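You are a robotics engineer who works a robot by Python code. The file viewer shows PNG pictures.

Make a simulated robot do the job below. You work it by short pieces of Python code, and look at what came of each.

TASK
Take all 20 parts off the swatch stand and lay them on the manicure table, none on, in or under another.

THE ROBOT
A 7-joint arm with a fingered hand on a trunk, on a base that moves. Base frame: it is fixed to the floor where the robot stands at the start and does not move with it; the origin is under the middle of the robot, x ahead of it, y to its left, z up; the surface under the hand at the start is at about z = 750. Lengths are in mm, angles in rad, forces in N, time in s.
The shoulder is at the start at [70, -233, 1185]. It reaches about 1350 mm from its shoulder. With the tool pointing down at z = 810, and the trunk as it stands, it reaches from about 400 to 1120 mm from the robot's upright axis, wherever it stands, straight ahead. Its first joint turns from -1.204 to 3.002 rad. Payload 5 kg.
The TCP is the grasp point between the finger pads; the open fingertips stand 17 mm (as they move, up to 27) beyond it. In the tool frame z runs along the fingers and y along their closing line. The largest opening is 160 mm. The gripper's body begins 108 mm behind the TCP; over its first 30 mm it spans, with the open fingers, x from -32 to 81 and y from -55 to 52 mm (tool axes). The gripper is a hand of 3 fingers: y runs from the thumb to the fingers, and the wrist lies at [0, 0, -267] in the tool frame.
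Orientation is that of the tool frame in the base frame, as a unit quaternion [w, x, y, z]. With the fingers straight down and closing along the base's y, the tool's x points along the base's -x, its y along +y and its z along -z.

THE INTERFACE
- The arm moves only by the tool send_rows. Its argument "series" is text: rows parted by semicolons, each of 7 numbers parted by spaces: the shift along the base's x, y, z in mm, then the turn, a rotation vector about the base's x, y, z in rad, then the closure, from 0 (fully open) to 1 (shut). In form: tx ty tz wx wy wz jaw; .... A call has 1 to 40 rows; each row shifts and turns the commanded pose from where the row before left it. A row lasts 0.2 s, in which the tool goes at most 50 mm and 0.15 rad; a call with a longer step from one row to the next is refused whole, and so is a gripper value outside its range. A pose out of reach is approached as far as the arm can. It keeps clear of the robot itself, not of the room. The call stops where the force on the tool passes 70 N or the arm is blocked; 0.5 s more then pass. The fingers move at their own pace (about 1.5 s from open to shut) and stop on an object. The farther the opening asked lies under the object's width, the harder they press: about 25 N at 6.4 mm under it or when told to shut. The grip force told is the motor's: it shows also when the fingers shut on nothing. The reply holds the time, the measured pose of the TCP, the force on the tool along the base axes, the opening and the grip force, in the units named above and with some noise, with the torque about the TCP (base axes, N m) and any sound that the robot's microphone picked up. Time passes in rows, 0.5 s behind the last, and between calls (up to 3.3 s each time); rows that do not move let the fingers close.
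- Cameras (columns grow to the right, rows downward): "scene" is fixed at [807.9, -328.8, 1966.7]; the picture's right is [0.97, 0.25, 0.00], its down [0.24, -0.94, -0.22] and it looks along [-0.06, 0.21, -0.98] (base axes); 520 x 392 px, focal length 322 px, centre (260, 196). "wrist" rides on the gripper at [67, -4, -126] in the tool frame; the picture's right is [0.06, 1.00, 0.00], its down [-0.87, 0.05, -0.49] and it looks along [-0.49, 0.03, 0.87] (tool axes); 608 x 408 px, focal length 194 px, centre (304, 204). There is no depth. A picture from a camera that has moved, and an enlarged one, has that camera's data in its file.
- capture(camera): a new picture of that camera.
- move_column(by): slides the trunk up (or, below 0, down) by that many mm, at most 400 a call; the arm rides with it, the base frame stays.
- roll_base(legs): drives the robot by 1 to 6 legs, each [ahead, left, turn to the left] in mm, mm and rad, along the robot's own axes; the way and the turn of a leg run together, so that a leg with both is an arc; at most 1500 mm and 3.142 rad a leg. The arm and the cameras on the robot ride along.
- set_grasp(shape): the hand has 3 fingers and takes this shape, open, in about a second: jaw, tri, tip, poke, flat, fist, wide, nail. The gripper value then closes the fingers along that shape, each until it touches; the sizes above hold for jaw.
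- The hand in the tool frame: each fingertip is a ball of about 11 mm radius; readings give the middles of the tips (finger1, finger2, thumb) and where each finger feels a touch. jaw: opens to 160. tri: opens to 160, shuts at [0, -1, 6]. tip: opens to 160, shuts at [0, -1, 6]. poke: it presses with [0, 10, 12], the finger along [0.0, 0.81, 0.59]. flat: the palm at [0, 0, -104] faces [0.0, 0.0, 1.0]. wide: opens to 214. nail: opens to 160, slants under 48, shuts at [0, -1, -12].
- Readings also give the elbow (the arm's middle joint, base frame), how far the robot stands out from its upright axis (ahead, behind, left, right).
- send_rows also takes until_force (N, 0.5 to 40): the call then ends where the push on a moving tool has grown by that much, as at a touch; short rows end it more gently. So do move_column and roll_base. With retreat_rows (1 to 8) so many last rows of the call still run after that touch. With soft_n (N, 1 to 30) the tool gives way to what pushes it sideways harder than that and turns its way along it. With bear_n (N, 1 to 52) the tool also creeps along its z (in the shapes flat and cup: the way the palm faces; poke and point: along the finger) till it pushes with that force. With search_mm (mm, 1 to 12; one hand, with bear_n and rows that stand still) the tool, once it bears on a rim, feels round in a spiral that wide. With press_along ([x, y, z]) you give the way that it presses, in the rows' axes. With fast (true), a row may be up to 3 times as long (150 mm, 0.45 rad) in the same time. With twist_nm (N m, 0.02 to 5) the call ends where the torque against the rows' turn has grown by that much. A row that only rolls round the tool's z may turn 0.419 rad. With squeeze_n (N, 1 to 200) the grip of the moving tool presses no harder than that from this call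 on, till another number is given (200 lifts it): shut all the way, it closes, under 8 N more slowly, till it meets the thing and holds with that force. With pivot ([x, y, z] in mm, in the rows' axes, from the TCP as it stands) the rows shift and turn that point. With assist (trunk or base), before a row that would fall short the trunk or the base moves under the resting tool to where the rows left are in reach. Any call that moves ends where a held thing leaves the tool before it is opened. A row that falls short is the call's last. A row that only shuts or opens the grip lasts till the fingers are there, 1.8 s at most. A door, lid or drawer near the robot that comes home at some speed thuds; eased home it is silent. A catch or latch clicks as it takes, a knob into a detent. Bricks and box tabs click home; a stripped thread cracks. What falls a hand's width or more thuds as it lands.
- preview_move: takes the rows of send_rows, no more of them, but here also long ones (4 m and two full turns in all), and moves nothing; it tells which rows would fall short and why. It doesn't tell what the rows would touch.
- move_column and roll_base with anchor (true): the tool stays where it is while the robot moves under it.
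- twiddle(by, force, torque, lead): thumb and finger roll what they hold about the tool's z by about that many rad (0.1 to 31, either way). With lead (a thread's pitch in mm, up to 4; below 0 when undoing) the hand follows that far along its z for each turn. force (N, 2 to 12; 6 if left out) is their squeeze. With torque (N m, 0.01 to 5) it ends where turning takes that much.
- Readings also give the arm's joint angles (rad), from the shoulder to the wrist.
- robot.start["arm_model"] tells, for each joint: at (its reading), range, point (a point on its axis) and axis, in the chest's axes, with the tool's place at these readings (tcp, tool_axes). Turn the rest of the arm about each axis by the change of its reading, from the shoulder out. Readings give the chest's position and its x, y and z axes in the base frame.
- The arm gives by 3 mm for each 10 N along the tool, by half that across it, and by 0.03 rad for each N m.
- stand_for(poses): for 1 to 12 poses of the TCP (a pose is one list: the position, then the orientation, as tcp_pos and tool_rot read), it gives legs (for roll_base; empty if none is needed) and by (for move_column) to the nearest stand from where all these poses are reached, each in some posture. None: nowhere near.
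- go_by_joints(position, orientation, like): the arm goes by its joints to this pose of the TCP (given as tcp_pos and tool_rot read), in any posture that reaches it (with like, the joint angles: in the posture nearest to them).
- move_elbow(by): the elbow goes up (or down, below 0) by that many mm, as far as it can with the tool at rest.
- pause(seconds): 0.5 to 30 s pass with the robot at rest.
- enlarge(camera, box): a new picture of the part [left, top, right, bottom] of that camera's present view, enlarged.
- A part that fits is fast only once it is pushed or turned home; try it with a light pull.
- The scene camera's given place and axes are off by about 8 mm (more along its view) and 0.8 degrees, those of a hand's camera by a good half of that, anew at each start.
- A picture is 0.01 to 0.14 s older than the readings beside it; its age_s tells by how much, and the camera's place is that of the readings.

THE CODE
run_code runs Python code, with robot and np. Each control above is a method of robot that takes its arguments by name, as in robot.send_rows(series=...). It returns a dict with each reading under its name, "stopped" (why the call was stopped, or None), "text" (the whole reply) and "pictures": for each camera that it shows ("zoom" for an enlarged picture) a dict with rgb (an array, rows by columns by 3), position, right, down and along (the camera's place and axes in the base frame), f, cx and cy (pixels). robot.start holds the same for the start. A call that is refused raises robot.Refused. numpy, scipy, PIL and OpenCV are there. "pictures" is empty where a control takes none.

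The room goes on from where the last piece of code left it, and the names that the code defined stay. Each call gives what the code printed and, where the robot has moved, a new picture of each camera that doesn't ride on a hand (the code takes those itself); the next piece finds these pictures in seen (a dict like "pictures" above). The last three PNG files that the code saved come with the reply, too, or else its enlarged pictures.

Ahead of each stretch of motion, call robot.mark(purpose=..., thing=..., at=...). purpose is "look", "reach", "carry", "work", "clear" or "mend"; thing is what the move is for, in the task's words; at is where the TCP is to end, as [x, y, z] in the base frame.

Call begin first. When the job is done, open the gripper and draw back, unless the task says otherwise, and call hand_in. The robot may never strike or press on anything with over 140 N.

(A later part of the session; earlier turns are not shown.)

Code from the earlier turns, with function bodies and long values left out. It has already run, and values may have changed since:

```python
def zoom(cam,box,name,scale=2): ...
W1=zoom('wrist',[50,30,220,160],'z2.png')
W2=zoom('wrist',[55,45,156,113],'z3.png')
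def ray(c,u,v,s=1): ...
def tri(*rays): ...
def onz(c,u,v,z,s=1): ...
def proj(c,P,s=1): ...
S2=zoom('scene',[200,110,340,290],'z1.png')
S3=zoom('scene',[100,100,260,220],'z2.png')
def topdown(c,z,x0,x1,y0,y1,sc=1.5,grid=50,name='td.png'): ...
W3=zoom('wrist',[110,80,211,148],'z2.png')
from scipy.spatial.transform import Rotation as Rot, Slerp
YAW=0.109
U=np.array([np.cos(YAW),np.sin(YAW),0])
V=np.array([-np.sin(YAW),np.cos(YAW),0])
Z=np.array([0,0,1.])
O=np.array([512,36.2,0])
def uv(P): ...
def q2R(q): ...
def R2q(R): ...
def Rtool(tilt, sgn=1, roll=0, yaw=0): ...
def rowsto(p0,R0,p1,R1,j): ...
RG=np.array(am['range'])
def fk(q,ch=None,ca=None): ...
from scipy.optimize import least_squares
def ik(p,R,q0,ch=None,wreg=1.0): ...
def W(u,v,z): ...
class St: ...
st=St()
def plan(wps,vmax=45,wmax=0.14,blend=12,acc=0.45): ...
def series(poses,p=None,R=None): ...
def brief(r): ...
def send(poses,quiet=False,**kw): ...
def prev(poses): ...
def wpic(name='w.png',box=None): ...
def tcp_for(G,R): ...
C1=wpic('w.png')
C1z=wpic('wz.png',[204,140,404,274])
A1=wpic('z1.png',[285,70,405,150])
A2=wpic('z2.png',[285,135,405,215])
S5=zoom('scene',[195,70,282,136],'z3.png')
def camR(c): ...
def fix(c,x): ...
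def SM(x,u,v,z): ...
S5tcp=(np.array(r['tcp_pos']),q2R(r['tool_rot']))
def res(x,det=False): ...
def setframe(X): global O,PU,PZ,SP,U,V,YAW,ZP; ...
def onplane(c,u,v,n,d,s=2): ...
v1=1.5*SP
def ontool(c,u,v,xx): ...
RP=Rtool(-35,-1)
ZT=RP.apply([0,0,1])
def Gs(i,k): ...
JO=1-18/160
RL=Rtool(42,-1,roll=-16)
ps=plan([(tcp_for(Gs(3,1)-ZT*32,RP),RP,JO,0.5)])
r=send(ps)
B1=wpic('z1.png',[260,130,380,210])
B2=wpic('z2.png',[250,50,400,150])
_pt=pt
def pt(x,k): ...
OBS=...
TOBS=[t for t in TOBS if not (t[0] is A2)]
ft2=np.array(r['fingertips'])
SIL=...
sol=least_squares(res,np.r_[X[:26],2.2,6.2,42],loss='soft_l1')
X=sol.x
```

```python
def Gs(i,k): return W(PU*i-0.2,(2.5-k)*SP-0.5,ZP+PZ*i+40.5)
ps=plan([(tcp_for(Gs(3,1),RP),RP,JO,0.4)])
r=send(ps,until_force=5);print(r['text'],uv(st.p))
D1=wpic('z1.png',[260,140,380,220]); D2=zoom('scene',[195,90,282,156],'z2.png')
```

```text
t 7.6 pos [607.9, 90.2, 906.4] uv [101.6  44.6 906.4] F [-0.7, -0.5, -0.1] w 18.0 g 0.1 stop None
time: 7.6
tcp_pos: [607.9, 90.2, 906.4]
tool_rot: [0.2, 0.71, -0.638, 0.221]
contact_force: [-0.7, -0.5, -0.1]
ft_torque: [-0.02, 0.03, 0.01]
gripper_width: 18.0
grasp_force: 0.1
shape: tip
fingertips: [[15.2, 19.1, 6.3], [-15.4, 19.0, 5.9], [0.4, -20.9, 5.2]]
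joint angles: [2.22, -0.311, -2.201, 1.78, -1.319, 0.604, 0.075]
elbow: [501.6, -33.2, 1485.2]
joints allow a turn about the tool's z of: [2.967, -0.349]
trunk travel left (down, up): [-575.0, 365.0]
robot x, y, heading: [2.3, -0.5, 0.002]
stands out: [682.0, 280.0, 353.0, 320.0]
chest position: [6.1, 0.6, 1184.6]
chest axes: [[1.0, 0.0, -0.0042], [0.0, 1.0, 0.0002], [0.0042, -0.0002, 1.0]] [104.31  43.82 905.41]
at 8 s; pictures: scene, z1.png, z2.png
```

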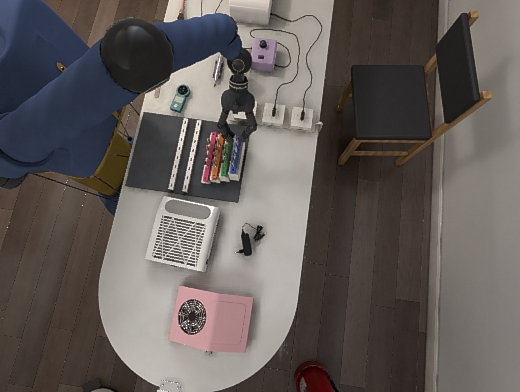

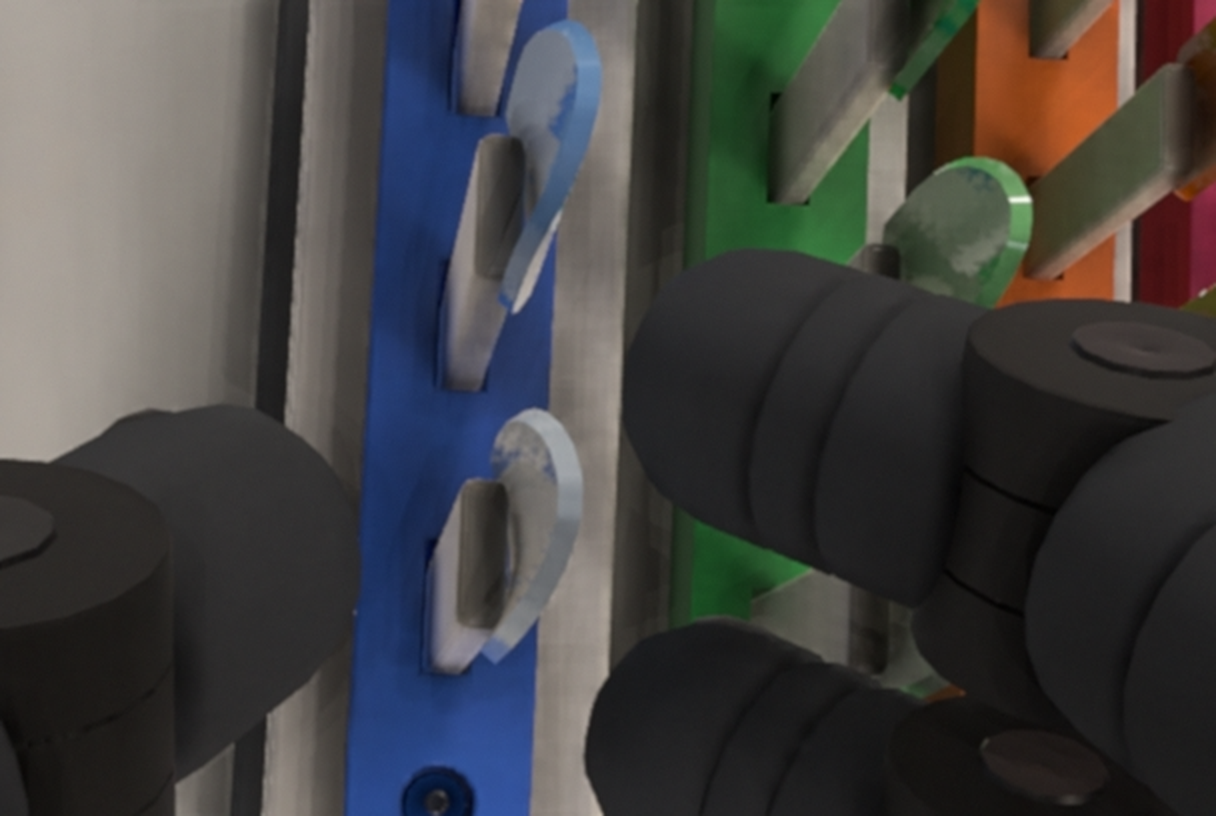

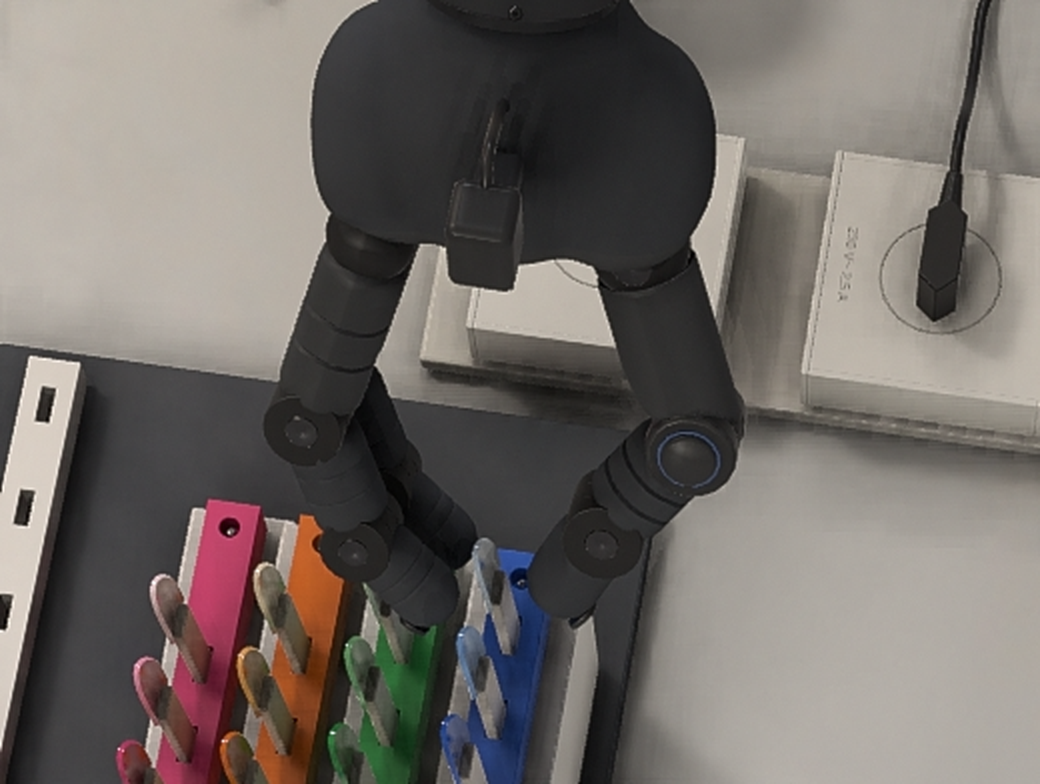

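```python
cc=fix(D1,X);print([proj(cc,pt(X,k),2).round(0) for k in [('s',3,1,1,1),('s',3,2,1,1),('h',3,1),('e',3,1,-1),('e',3,1,1)]])
r=send([(st.p,st.R,1.0)],squeeze_n=10);print(r['text'])
D3=wpic('z1.png',[260,140,380,220])
```

```text
[array([439., 671.]), array([454., 388.]), array([456., 804.]), array([465., 476.]), array([457., 626.])]
t 9.1 pos [608.2, 90.3, 906.7] uv [101.9  44.6 906.7] F [0.0, 0.7, -0.1] w 0.1 g 6.7 stop None
time: 9.1
tcp_pos: [608.2, 90.3, 906.7]
tool_rot: [0.2, 0.709, -0.639, 0.221]
contact_force: [0.0, 0.7, -0.1]
mean force: [0.5, -0.04, 0.15]
ft_torque: [0.0, -0.02, -0.07]
gripper_width: 0.1
grasp_force: 6.7
shape: tip
fingertips: [[14.5, 8.9, 5.7], [-15.3, 8.1, 5.0], [0.0, -9.6, 3.0]]
touch: [[12.5, 1.2, 3.9], [-8.8, 0.9, 7.6], [-3.8, -1.6, 7.9]]
joint angles: [2.22, -0.311, -2.201, 1.78, -1.319, 0.604, 0.077]
elbow: [501.6, -33.2, 1485.2]
joints allow a turn about the tool's z of: [2.967, -0.349]
trunk travel left (down, up): [-575.0, 365.0]
robot x, y, heading: [2.3, -0.5, 0.002]
stands out: [674.0, 280.0, 353.0, 320.0]
chest position: [6.1, 0.7, 1184.6]
chest axes: [[1.0, 0.0, -0.0042], [0.0, 1.0, 0.0002], [0.0042, -0.0002, 1.0]]
at 9 s; pictures: scene, z1.png
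```

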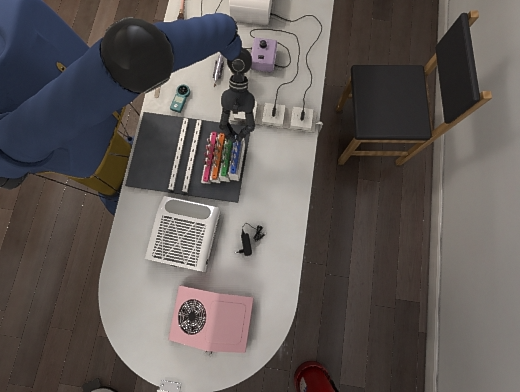

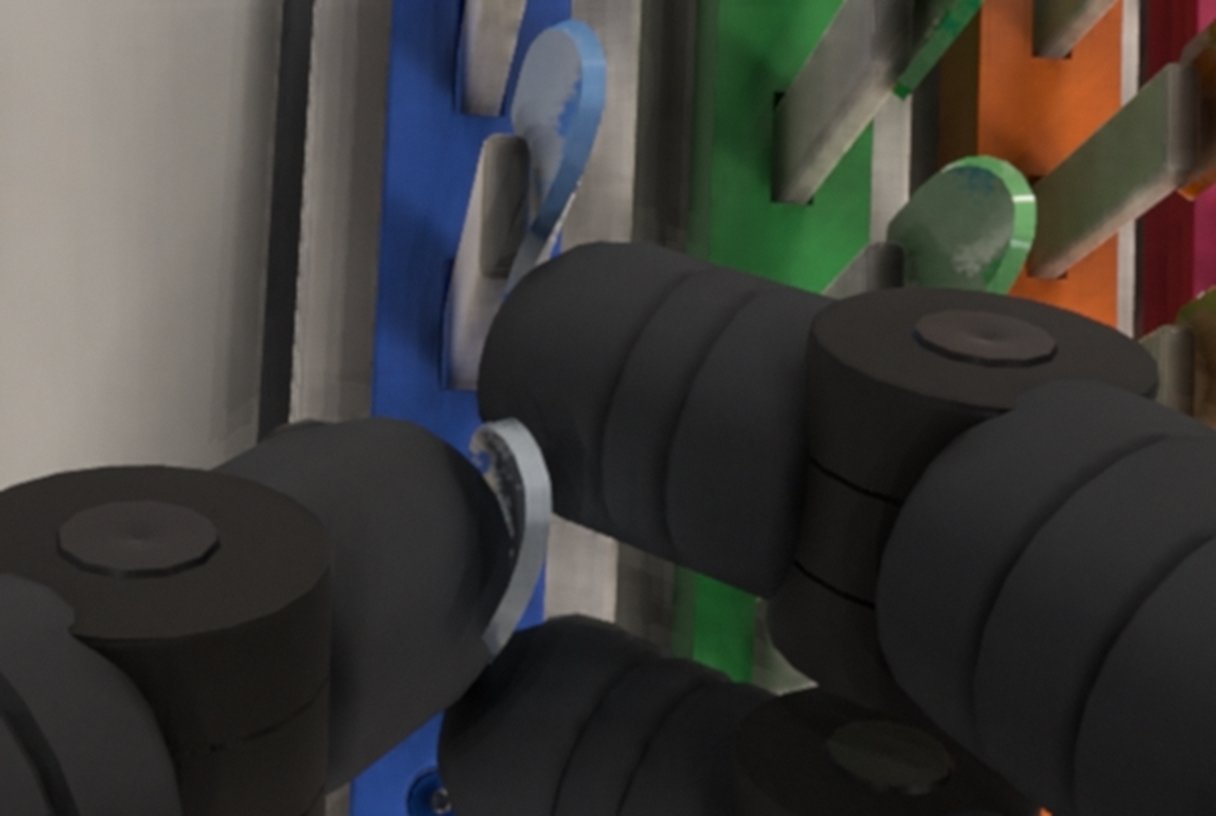

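```python
robot.mark(purpose='carry',thing='light blue swatch stick',at=list(map(float,W(362,100,770))))
ps=plan([(st.p+Z*26,st.R,1.0,0.15)])
r=send(ps,until_force=6);print(r['text'])
D4=wpic('z1.png',[260,140,380,220]); D5=zoom('scene',[195,90,282,156],'z2.png')
```

```text
t 10.9 pos [609.5, 90.8, 932.5] uv [103.2  45.  932.5] F [0.2, 0.4, -0.4] w 0.1 g 4.9 stop None
time: 10.9
tcp_pos: [609.5, 90.8, 932.5]
tool_rot: [0.2, 0.71, -0.638, 0.221]
contact_force: [0.2, 0.4, -0.4]
ft_torque: [0.0, -0.01, 0.02]
gripper_width: 0.1
grasp_force: 4.9
shape: tip
fingertips: [[15.4, 6.5, 4.4], [-15.4, 6.0, 4.6], [0.7, -6.8, 3.2]]
touch: [[8.0, 0.7, 3.3], -, [2.1, -1.1, 4.1]]
joint angles: [2.255, -0.298, -2.183, 1.782, -1.339, 0.632, 0.049]
elbow: [491.3, -39.3, 1503.2]
joints allow a turn about the tool's z of: [2.967, -0.349]
trunk travel left (down, up): [-575.0, 365.0]
robot x, y, heading: [2.3, -0.5, 0.002]
stands out: [674.0, 280.0, 353.0, 320.0]
chest position: [5.9, 0.6, 1184.6]
chest axes: [[1.0, 0.0, -0.0041], [0.0, 1.0, 0.0002], [0.0041, -0.0002, 1.0]]
at 11 s; pictures: scene, z1.png, z2.png
```

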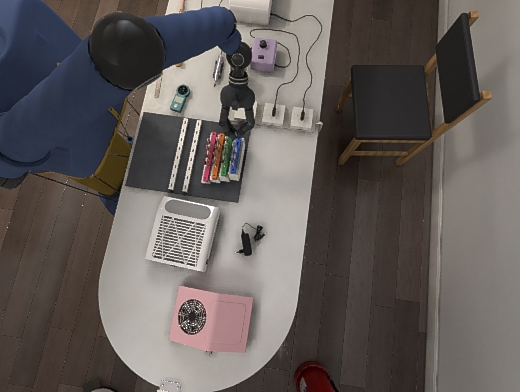

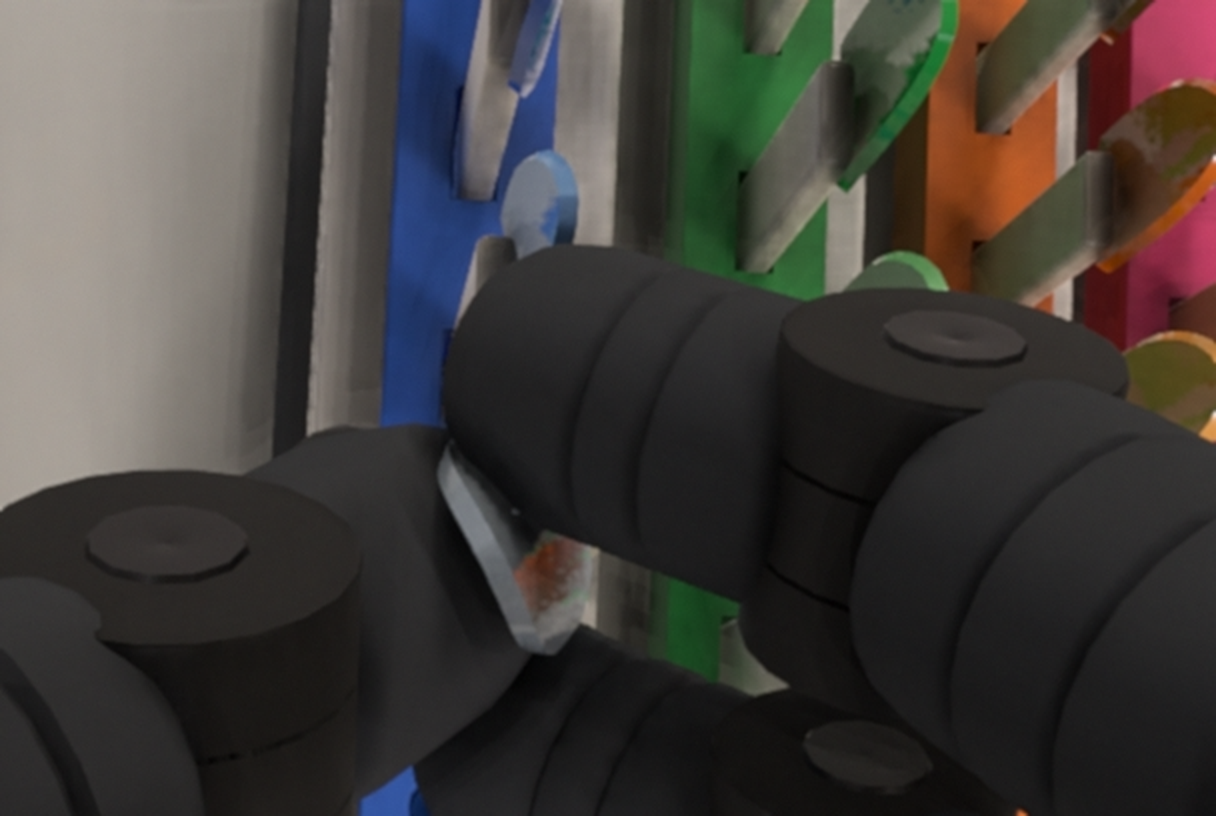

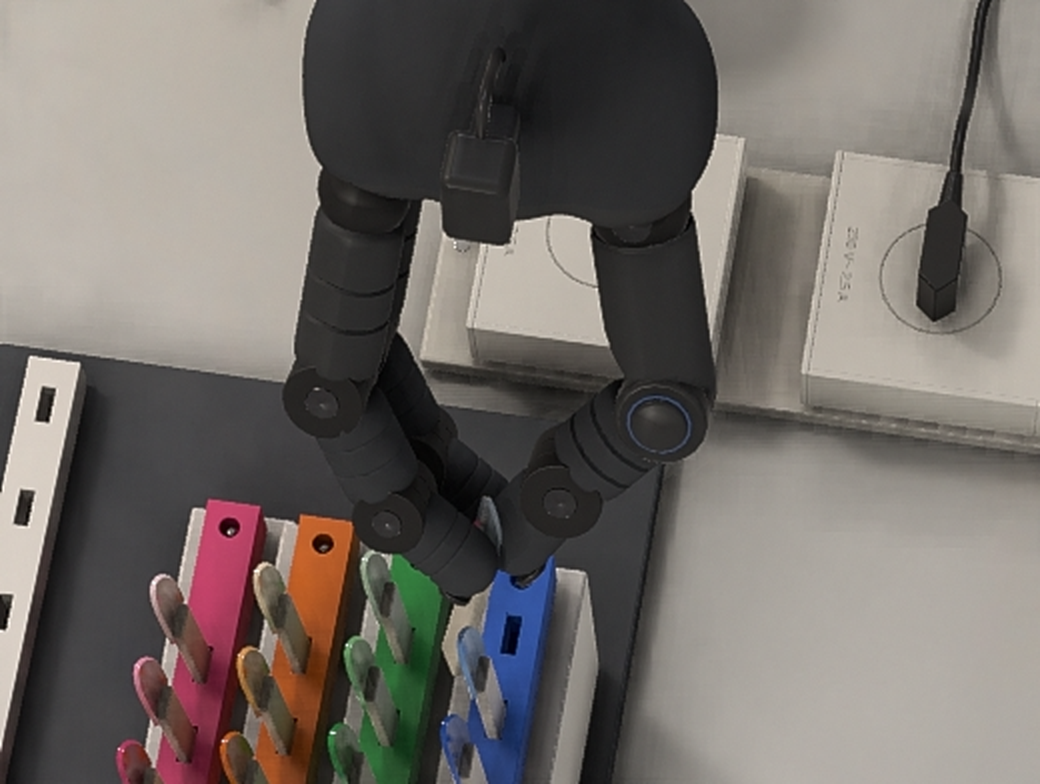

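```python
D6=zoom('scene',[215,112,255,152],'z2.png')
D7=wpic('z1.png',[255,150,356,218])
T=np.array(r['tcp_pos']);Rr=q2R(r['tool_rot']);ft=np.array(r['fingertips'])
g=(ft[0]+ft[2])/2;n=(ft[0]-ft[2]);n/=np.linalg.norm(n)
p,d=ray(fix(D5,X),455,668,2);p=Rr.inv().apply(p-T);d=Rr.inv().apply(d)
t0=(g-p)@d
for t in range(0,90,8):
    q=p+d*(t0+t);print(t,(q-g).round(0),np.linalg.norm(q-g).round(0),((q-g)@n).round(1),uv(T+Rr.apply(q)).round(0))
print(n,Rr.apply(n))
cc=fix(D5,X);print([proj(cc,T+Rr.apply(f),2).round(0) for f in ft])
```

```text
0 [20.  4. 28.] 35.0 19.1 [100.   4. 922.]
8 [13.  5. 33.] 36.0 15.3 [ 98.   7. 915.]
16 [ 7.  6. 37.] 38.0 11.4 [ 97.   9. 907.]
24 [ 0.  7. 42.] 42.0 7.6 [ 96.  12. 900.]
32 [-6.  8. 46.] 47.0 3.7 [ 95.  15. 893.]
40 [-13.   9.  51.] 53.0 -0.1 [ 94.  18. 885.]
48 [-19.  10.  55.] 59.0 -4.0 [ 93.  21. 878.]
56 [-26.  11.  60.] 66.0 -7.9 [ 92.  23. 870.]
64 [-32.  12.  64.] 73.0 -11.7 [ 91.  26. 863.]
72 [-39.  13.  69.] 80.0 -15.6 [ 90.  29. 856.]
80 [-45.  15.  73.] 87.0 -19.4 [ 89.  32. 848.]
88 [-52.  16.  78.] 95.0 -23.3 [ 88.  35. 841.]
[0.74 0.67 0.06] [-0.6  -0.71  0.37]
[array([456., 562.]), array([477., 507.]), array([511., 538.])]
at 11 s; pictures: z2.png, z1.png
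```

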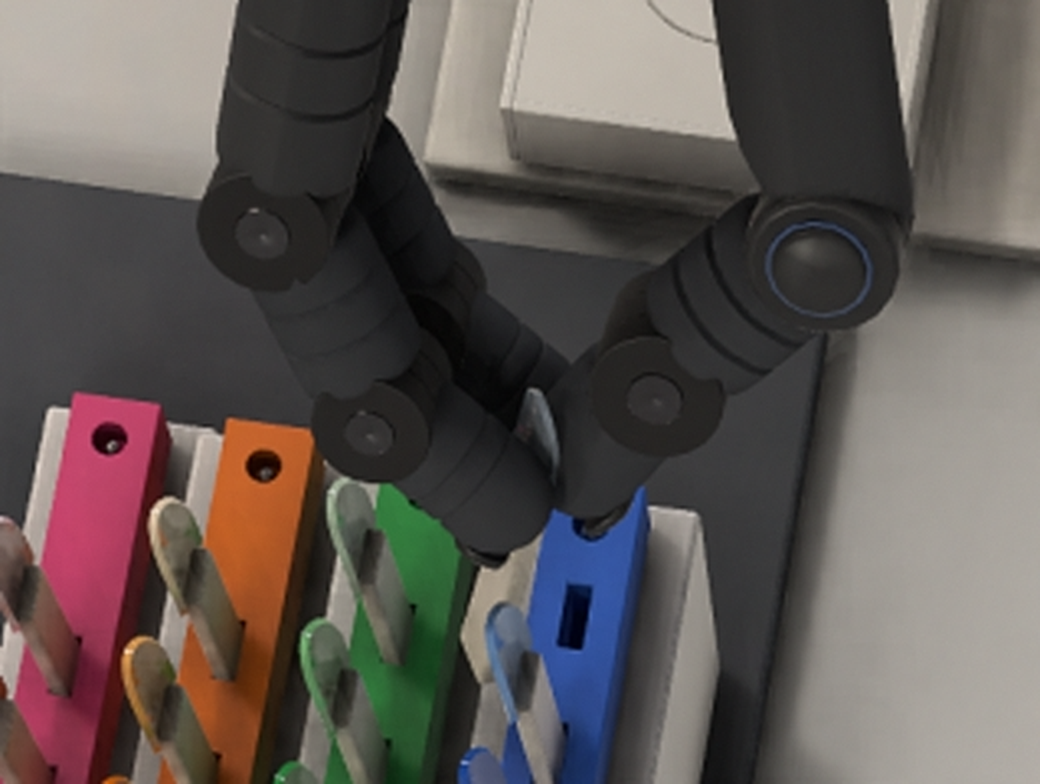

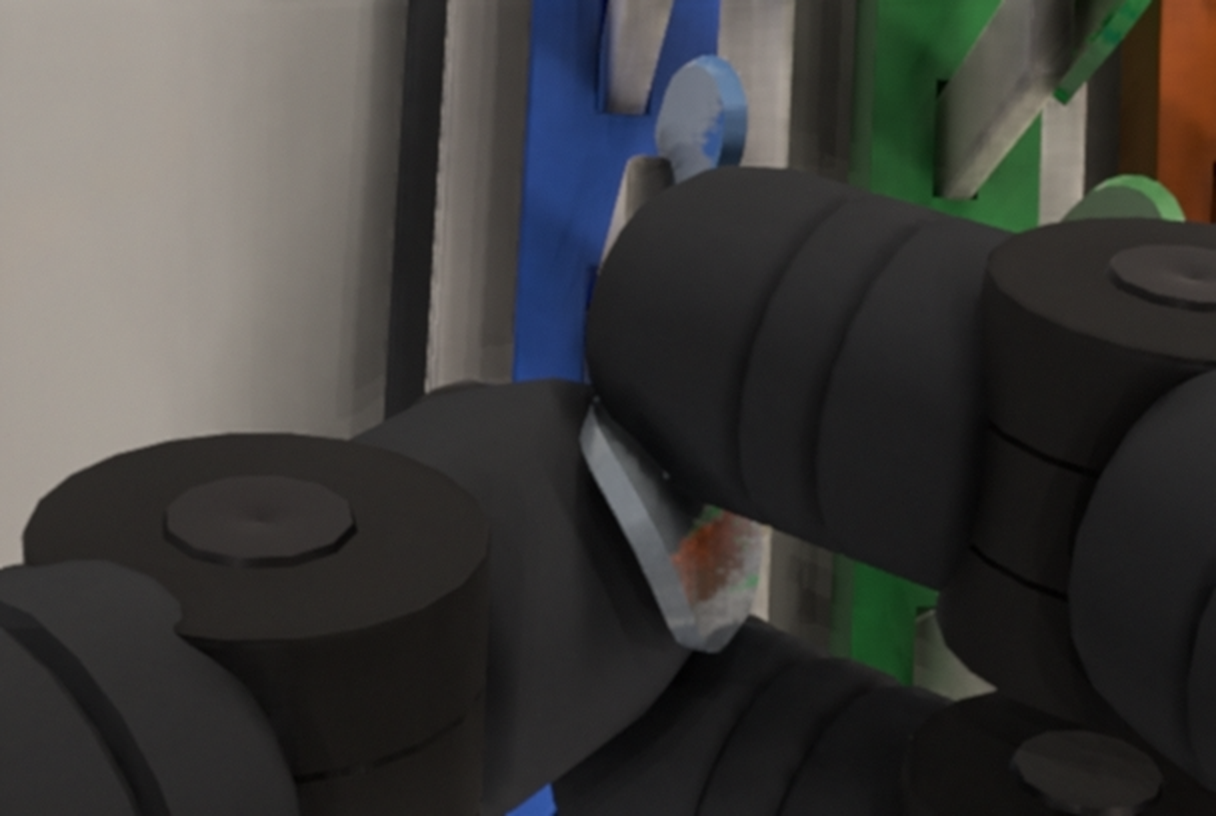

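```python
def Rz(deg): return Rot.from_rotvec([0,0,np.radians(deg)])
P1=np.array([8,-0.2,3.8]); P2=np.array([-7.4,-0.4,3.9])
def T1(G,R): return np.array(G)-R.apply(P1)
def T2(G,R): return np.array(G)-R.apply(P2)
def mix(Ra,Rb,f): return Slerp([0,1],Rot.concatenate([Ra,Rb]))(f)
RL1=Rtool(47,-1,roll=-10)*Rz(47.8)
print('n',uv(O+RL1.apply([.74,.67,.06])),'a',uv(O+RL1.apply([-.3,.17,.94])))
ps=plan([(W(104,54,980),st.R,1.0,0.5),(W(220,80,965),mix(st.R,RL1,0.35),1.0),(T1(W(366,95,850),RL1),RL1,1.0),(T1(W(366,95,795),RL1),RL1,1.0,0.6)])
print(len(ps),prev(ps))
```

```text
n [-0.98  0.04 -0.21] a [ 0.18  0.91 -0.38]
18 every row is in reach
fingertips at the last pose, as now bent (base frame): [[854.0, 169.0, 793.0], [873.0, 184.0, 811.0], [874.0, 169.0, 798.0]]
at 11 s; pictures: scene
```

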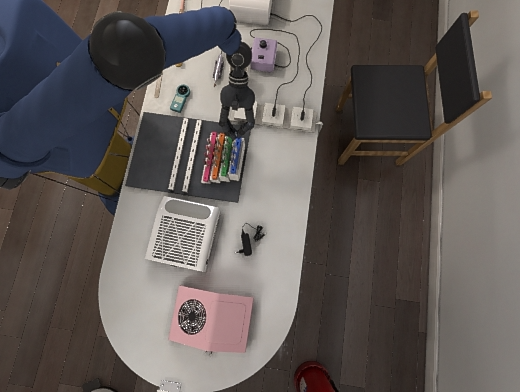

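```python
RL1=Rtool(47,-1,roll=-10,yaw=8)*Rz(47.8)
ps=plan([(W(104,54,980),st.R,1.0,0.5),(W(220,80,965),mix(st.R,RL1,0.35),1.0),(T1(W(366,90,850),RL1),RL1,1.0),(T1(W(366,90,792),RL1),RL1,1.0,0.6)])
robot.mark(purpose='carry',thing='light blue swatch stick',at=list(map(float,T1(W(366,90,765),RL1))))
r=send(ps);print(r['text'],st.p)
E1=wpic('z1.png'); E2=zoom('scene',[255,115,342,181],'z2.png')
```

```text
t 15.6 pos [869.2, 165.0, 800.7] uv [369.2  92.2 800.7] F [0.4, 0.0, -0.7] w 0.1 g 4.3 stop None
time: 15.6
tcp_pos: [869.2, 165.0, 800.7]
tool_rot: [0.177, -0.461, 0.789, 0.366]
contact_force: [0.4, 0.0, -0.7]
ft_torque: [-0.06, 0.02, 0.0]
gripper_width: 0.1
grasp_force: 4.3
shape: tip
fingertips: [[15.2, 6.2, 6.4], [-14.9, 5.9, 5.4], [-0.5, -7.2, 4.0]]
touch: [[8.2, 0.3, 4.2], -, [2.3, -1.3, 5.6]]
joint angles: [1.566, 0.384, -1.881, 1.419, -0.508, 0.464, 0.183]
elbow: [601.9, -414.8, 1184.3]
joints allow a turn about the tool's z of: [3.316, -3.665]
trunk travel left (down, up): [-575.0, 365.0]
robot x, y, heading: [2.3, -0.5, 0.002]
stands out: [945.0, 280.0, 280.0, 509.0]
chest position: [6.9, -2.9, 1195.6]
chest axes: [[1.0, 0.0, -0.0055], [0.0, 1.0, 0.0026], [0.0055, -0.0026, 1.0]] [870.45 164.53 799.54]
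at 16 s; pictures: scene, z1.png, z2.png
```

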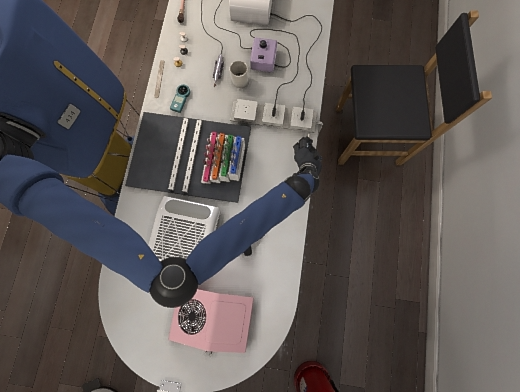

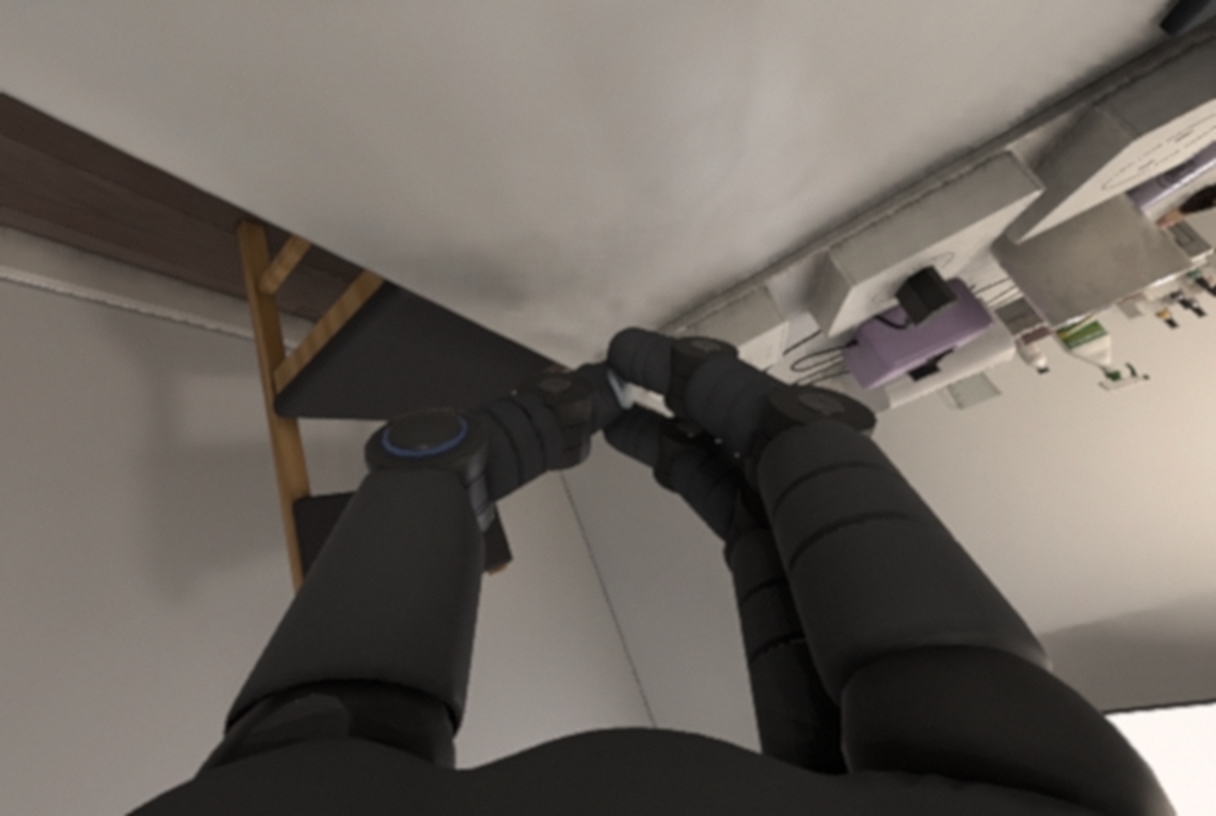

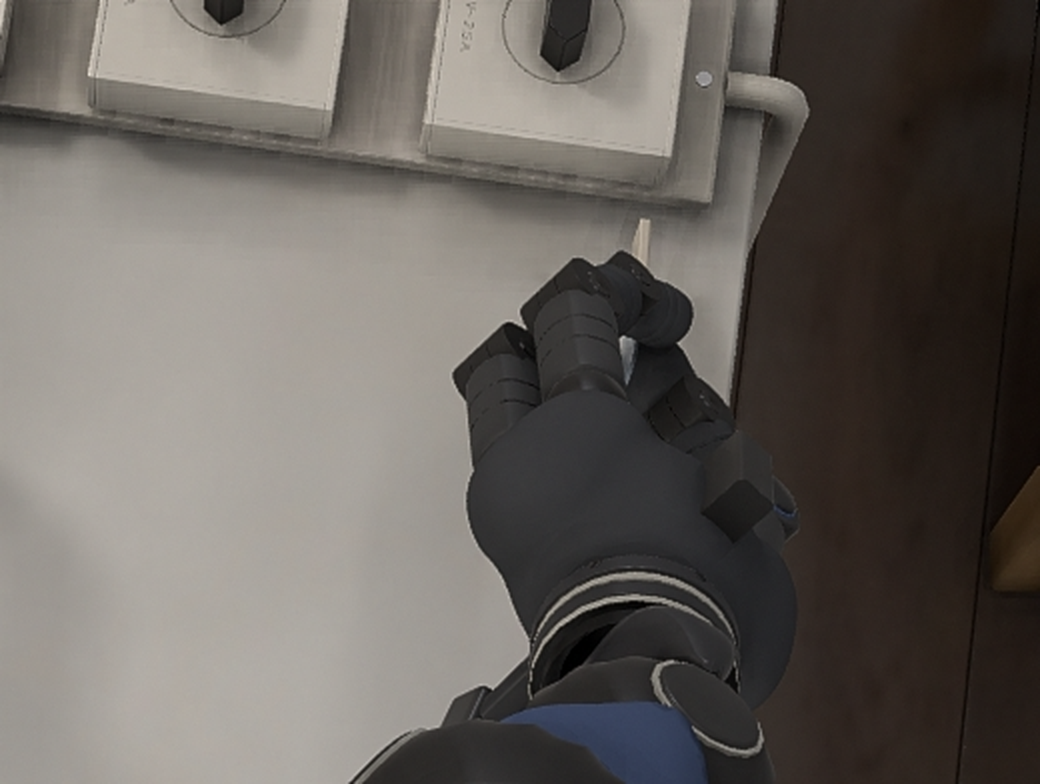

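```python
ps=plan([(T1(W(364,82,774),RL1),RL1,1.0,0.12),(T1(W(364,82,755),RL1),RL1,1.0,0.05)])
r=send(ps,until_force=2.0);print(r['text'])
T=np.array(r['tcp_pos']);Rr=q2R(r['tool_rot']);print([uv(T+Rr.apply(f)) for f in r['fingertips']])
E3=wpic('z1.png',[255,140,375,220]); E4=zoom('scene',[255,115,342,181],'z2.png')
```

```text
t 18.1 pos [867.6, 157.4, 773.4] uv [366.8  84.8 773.4] F [-0.2, -0.1, 1.9] w 0.1 g 8.2 stop stopped in row 10: the force on the tool changed by as much as was asked; the commanded pose now lies on the row's line, as far along as the tool got
time: 18.1
tcp_pos: [867.6, 157.4, 773.4]
tool_rot: [0.177, -0.461, 0.788, 0.367]
contact_force: [-0.2, -0.1, 1.9]
ft_torque: [0.0, 0.02, -0.05]
gripper_width: 0.1
grasp_force: 8.2
shape: tip
fingertips: [[15.2, 6.2, 6.4], [-15.9, 4.5, 4.5], [0.7, -5.8, 3.0]]
touch: [[11.2, 0.9, 7.6], -, [1.8, -0.1, 5.0]]
joint angles: [1.534, 0.387, -1.89, 1.407, -0.497, 0.459, 0.157]
elbow: [603.9, -413.6, 1166.2]
joints allow a turn about the tool's z of: [3.316, -3.665]
trunk travel left (down, up): [-586.0, 354.0]
robot x, y, heading: [2.3, -0.5, 0.002]
stands out: [943.0, 280.0, 280.0, 512.0]
chest position: [6.7, -3.1, 1195.6]
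chest axes: [[1.0, 0.0, -0.0054], [0.0, 1.0, 0.0027], [0.0054, -0.0027, 1.0]]
stopped in row 10: the force on the tool changed by as much as was asked; the commanded pose now lies on the row's line, as far along as the tool got
[array([353.16,  83.77, 762.31]), array([372.26,  98.53, 782.08]), array([371.22,  84.39, 768.55])]
at 18 s; pictures: scene, z1.png, z2.png
```

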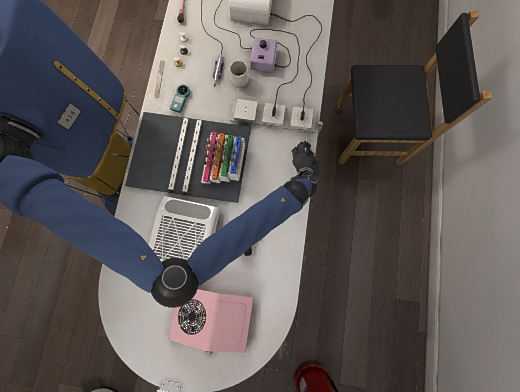

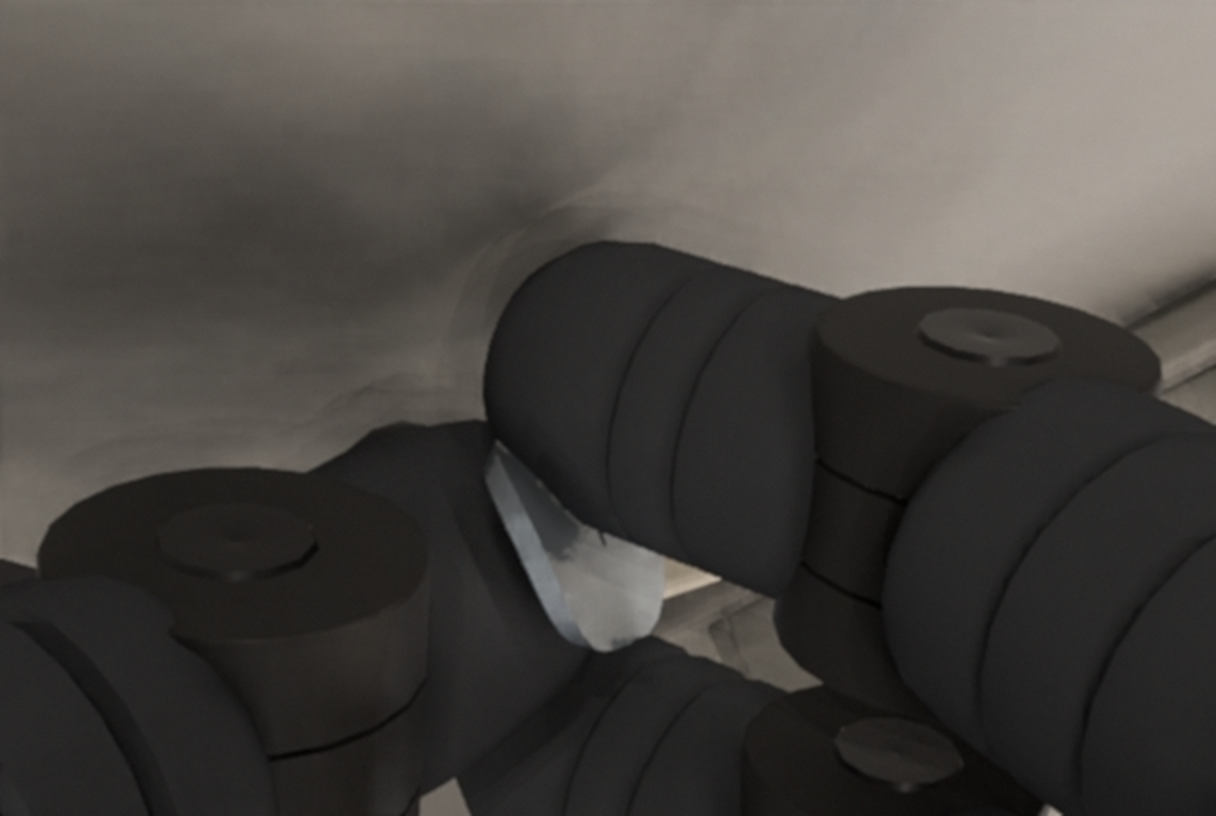

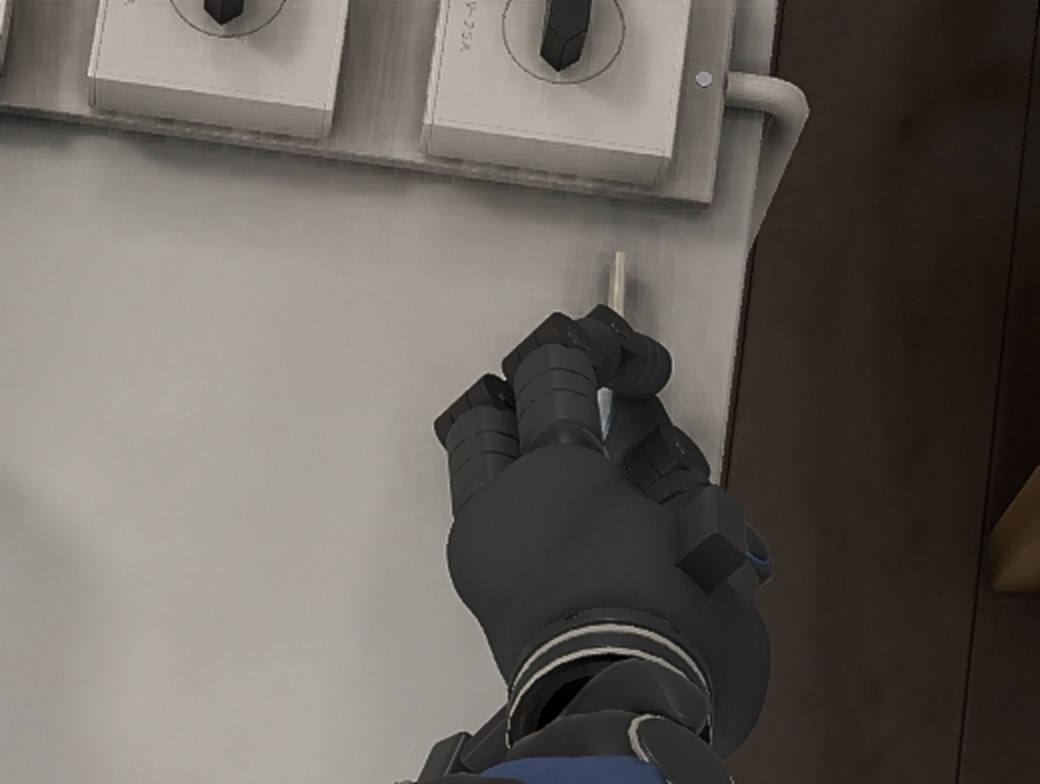

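```python
JO=1-14/160
RP2=Rtool(-33,-1)*Rz(132.2); ZT=RP2.apply([0,0,1])
print('n',uv(O+RP2.apply([-.74,.67,0])))
def Gs(i,k): return W(PU*i-5.3,(2.5-k)*SP-0.5,ZP+PZ*i+50.5)
robot.mark(purpose='clear',thing='light blue swatch stick',at=list(map(float,st.p+Z*50-V*15)))
pa=st.p+Z*1.5
rel=[(pa,st.R,JO),(pa,st.R,JO)]
save=(st.p,st.R,st.j); st.p=pa; st.j=JO
ps=plan([(pa+Z*20-V*4,st.R,JO,0.35),(pa+Z*70-V*10-U*15,st.R,JO),(W(225,60,965),mix(st.R,RP2,0.6),JO),(T2(Gs(3,2)-ZT*65,RP2),RP2,JO),(T2(Gs(3,2)-ZT*32,RP2),RP2,JO,0.5)])
st.p,st.R,st.j=save
t=prev(rel+ps);print(len(ps),t)
if t.startswith('every'):
    send(rel)
    robot.mark(purpose='reach',thing='second blue swatch stick',at=list(map(float,T2(Gs(3,2),RP2))))
    r=send(ps);print(r['text'],uv(st.p))
    F1=wpic('z1.png',[245,130,395,230]); F2=zoom('scene',[215,100,335,190],'z2.png')
```

```text
n [ 1. -0.  0.]
21 every row is in reach
fingertips at the last pose, as now bent (base frame): [[594.0, 91.0, 925.0], [617.0, 76.0, 937.0], [599.0, 76.0, 937.0]]
t 19.0 pos [869.1, 158.3, 774.8] uv [368.4  85.6 774.8] F [0.0, -0.5, -0.3] w 3.9 g 0.0 stop None
t 24.4 pos [601.7, 81.0, 936.8] uv [ 94.5  36.  936.8] F [0.3, 0.2, -0.5] w 14.7 g 0.1 stop None
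time: 24.4
tcp_pos: [601.7, 81.0, 936.8]
tool_rot: [0.114, 0.298, 0.912, -0.258]
contact_force: [0.3, 0.2, -0.5]
ft_torque: [-0.01, 0.01, 0.02]
gripper_width: 14.7
grasp_force: 0.1
shape: tip
fingertips: [[14.5, 18.0, 5.4], [-14.9, 16.8, 6.6], [-0.2, -19.3, 4.0]]
joint angles: [2.271, -0.262, -2.173, 1.829, -1.3, 0.623, 2.389]
elbow: [490.7, -55.3, 1514.7]
joints allow a turn about the tool's z of: [0.524, -0.698]
trunk travel left (down, up): [-578.0, 362.0]
robot x, y, heading: [2.3, -0.5, 0.002]
stands out: [663.0, 280.0, 333.0, 318.0]
chest position: [5.1, -0.0, 1186.7]
chest axes: [[1.0, 0.0, -0.004], [0.0, 1.0, 0.0004], [0.004, -0.0004, 1.0]] [ 95.01  37.1  937.73]
at 24 s; pictures: scene, z1.png, z2.png
```

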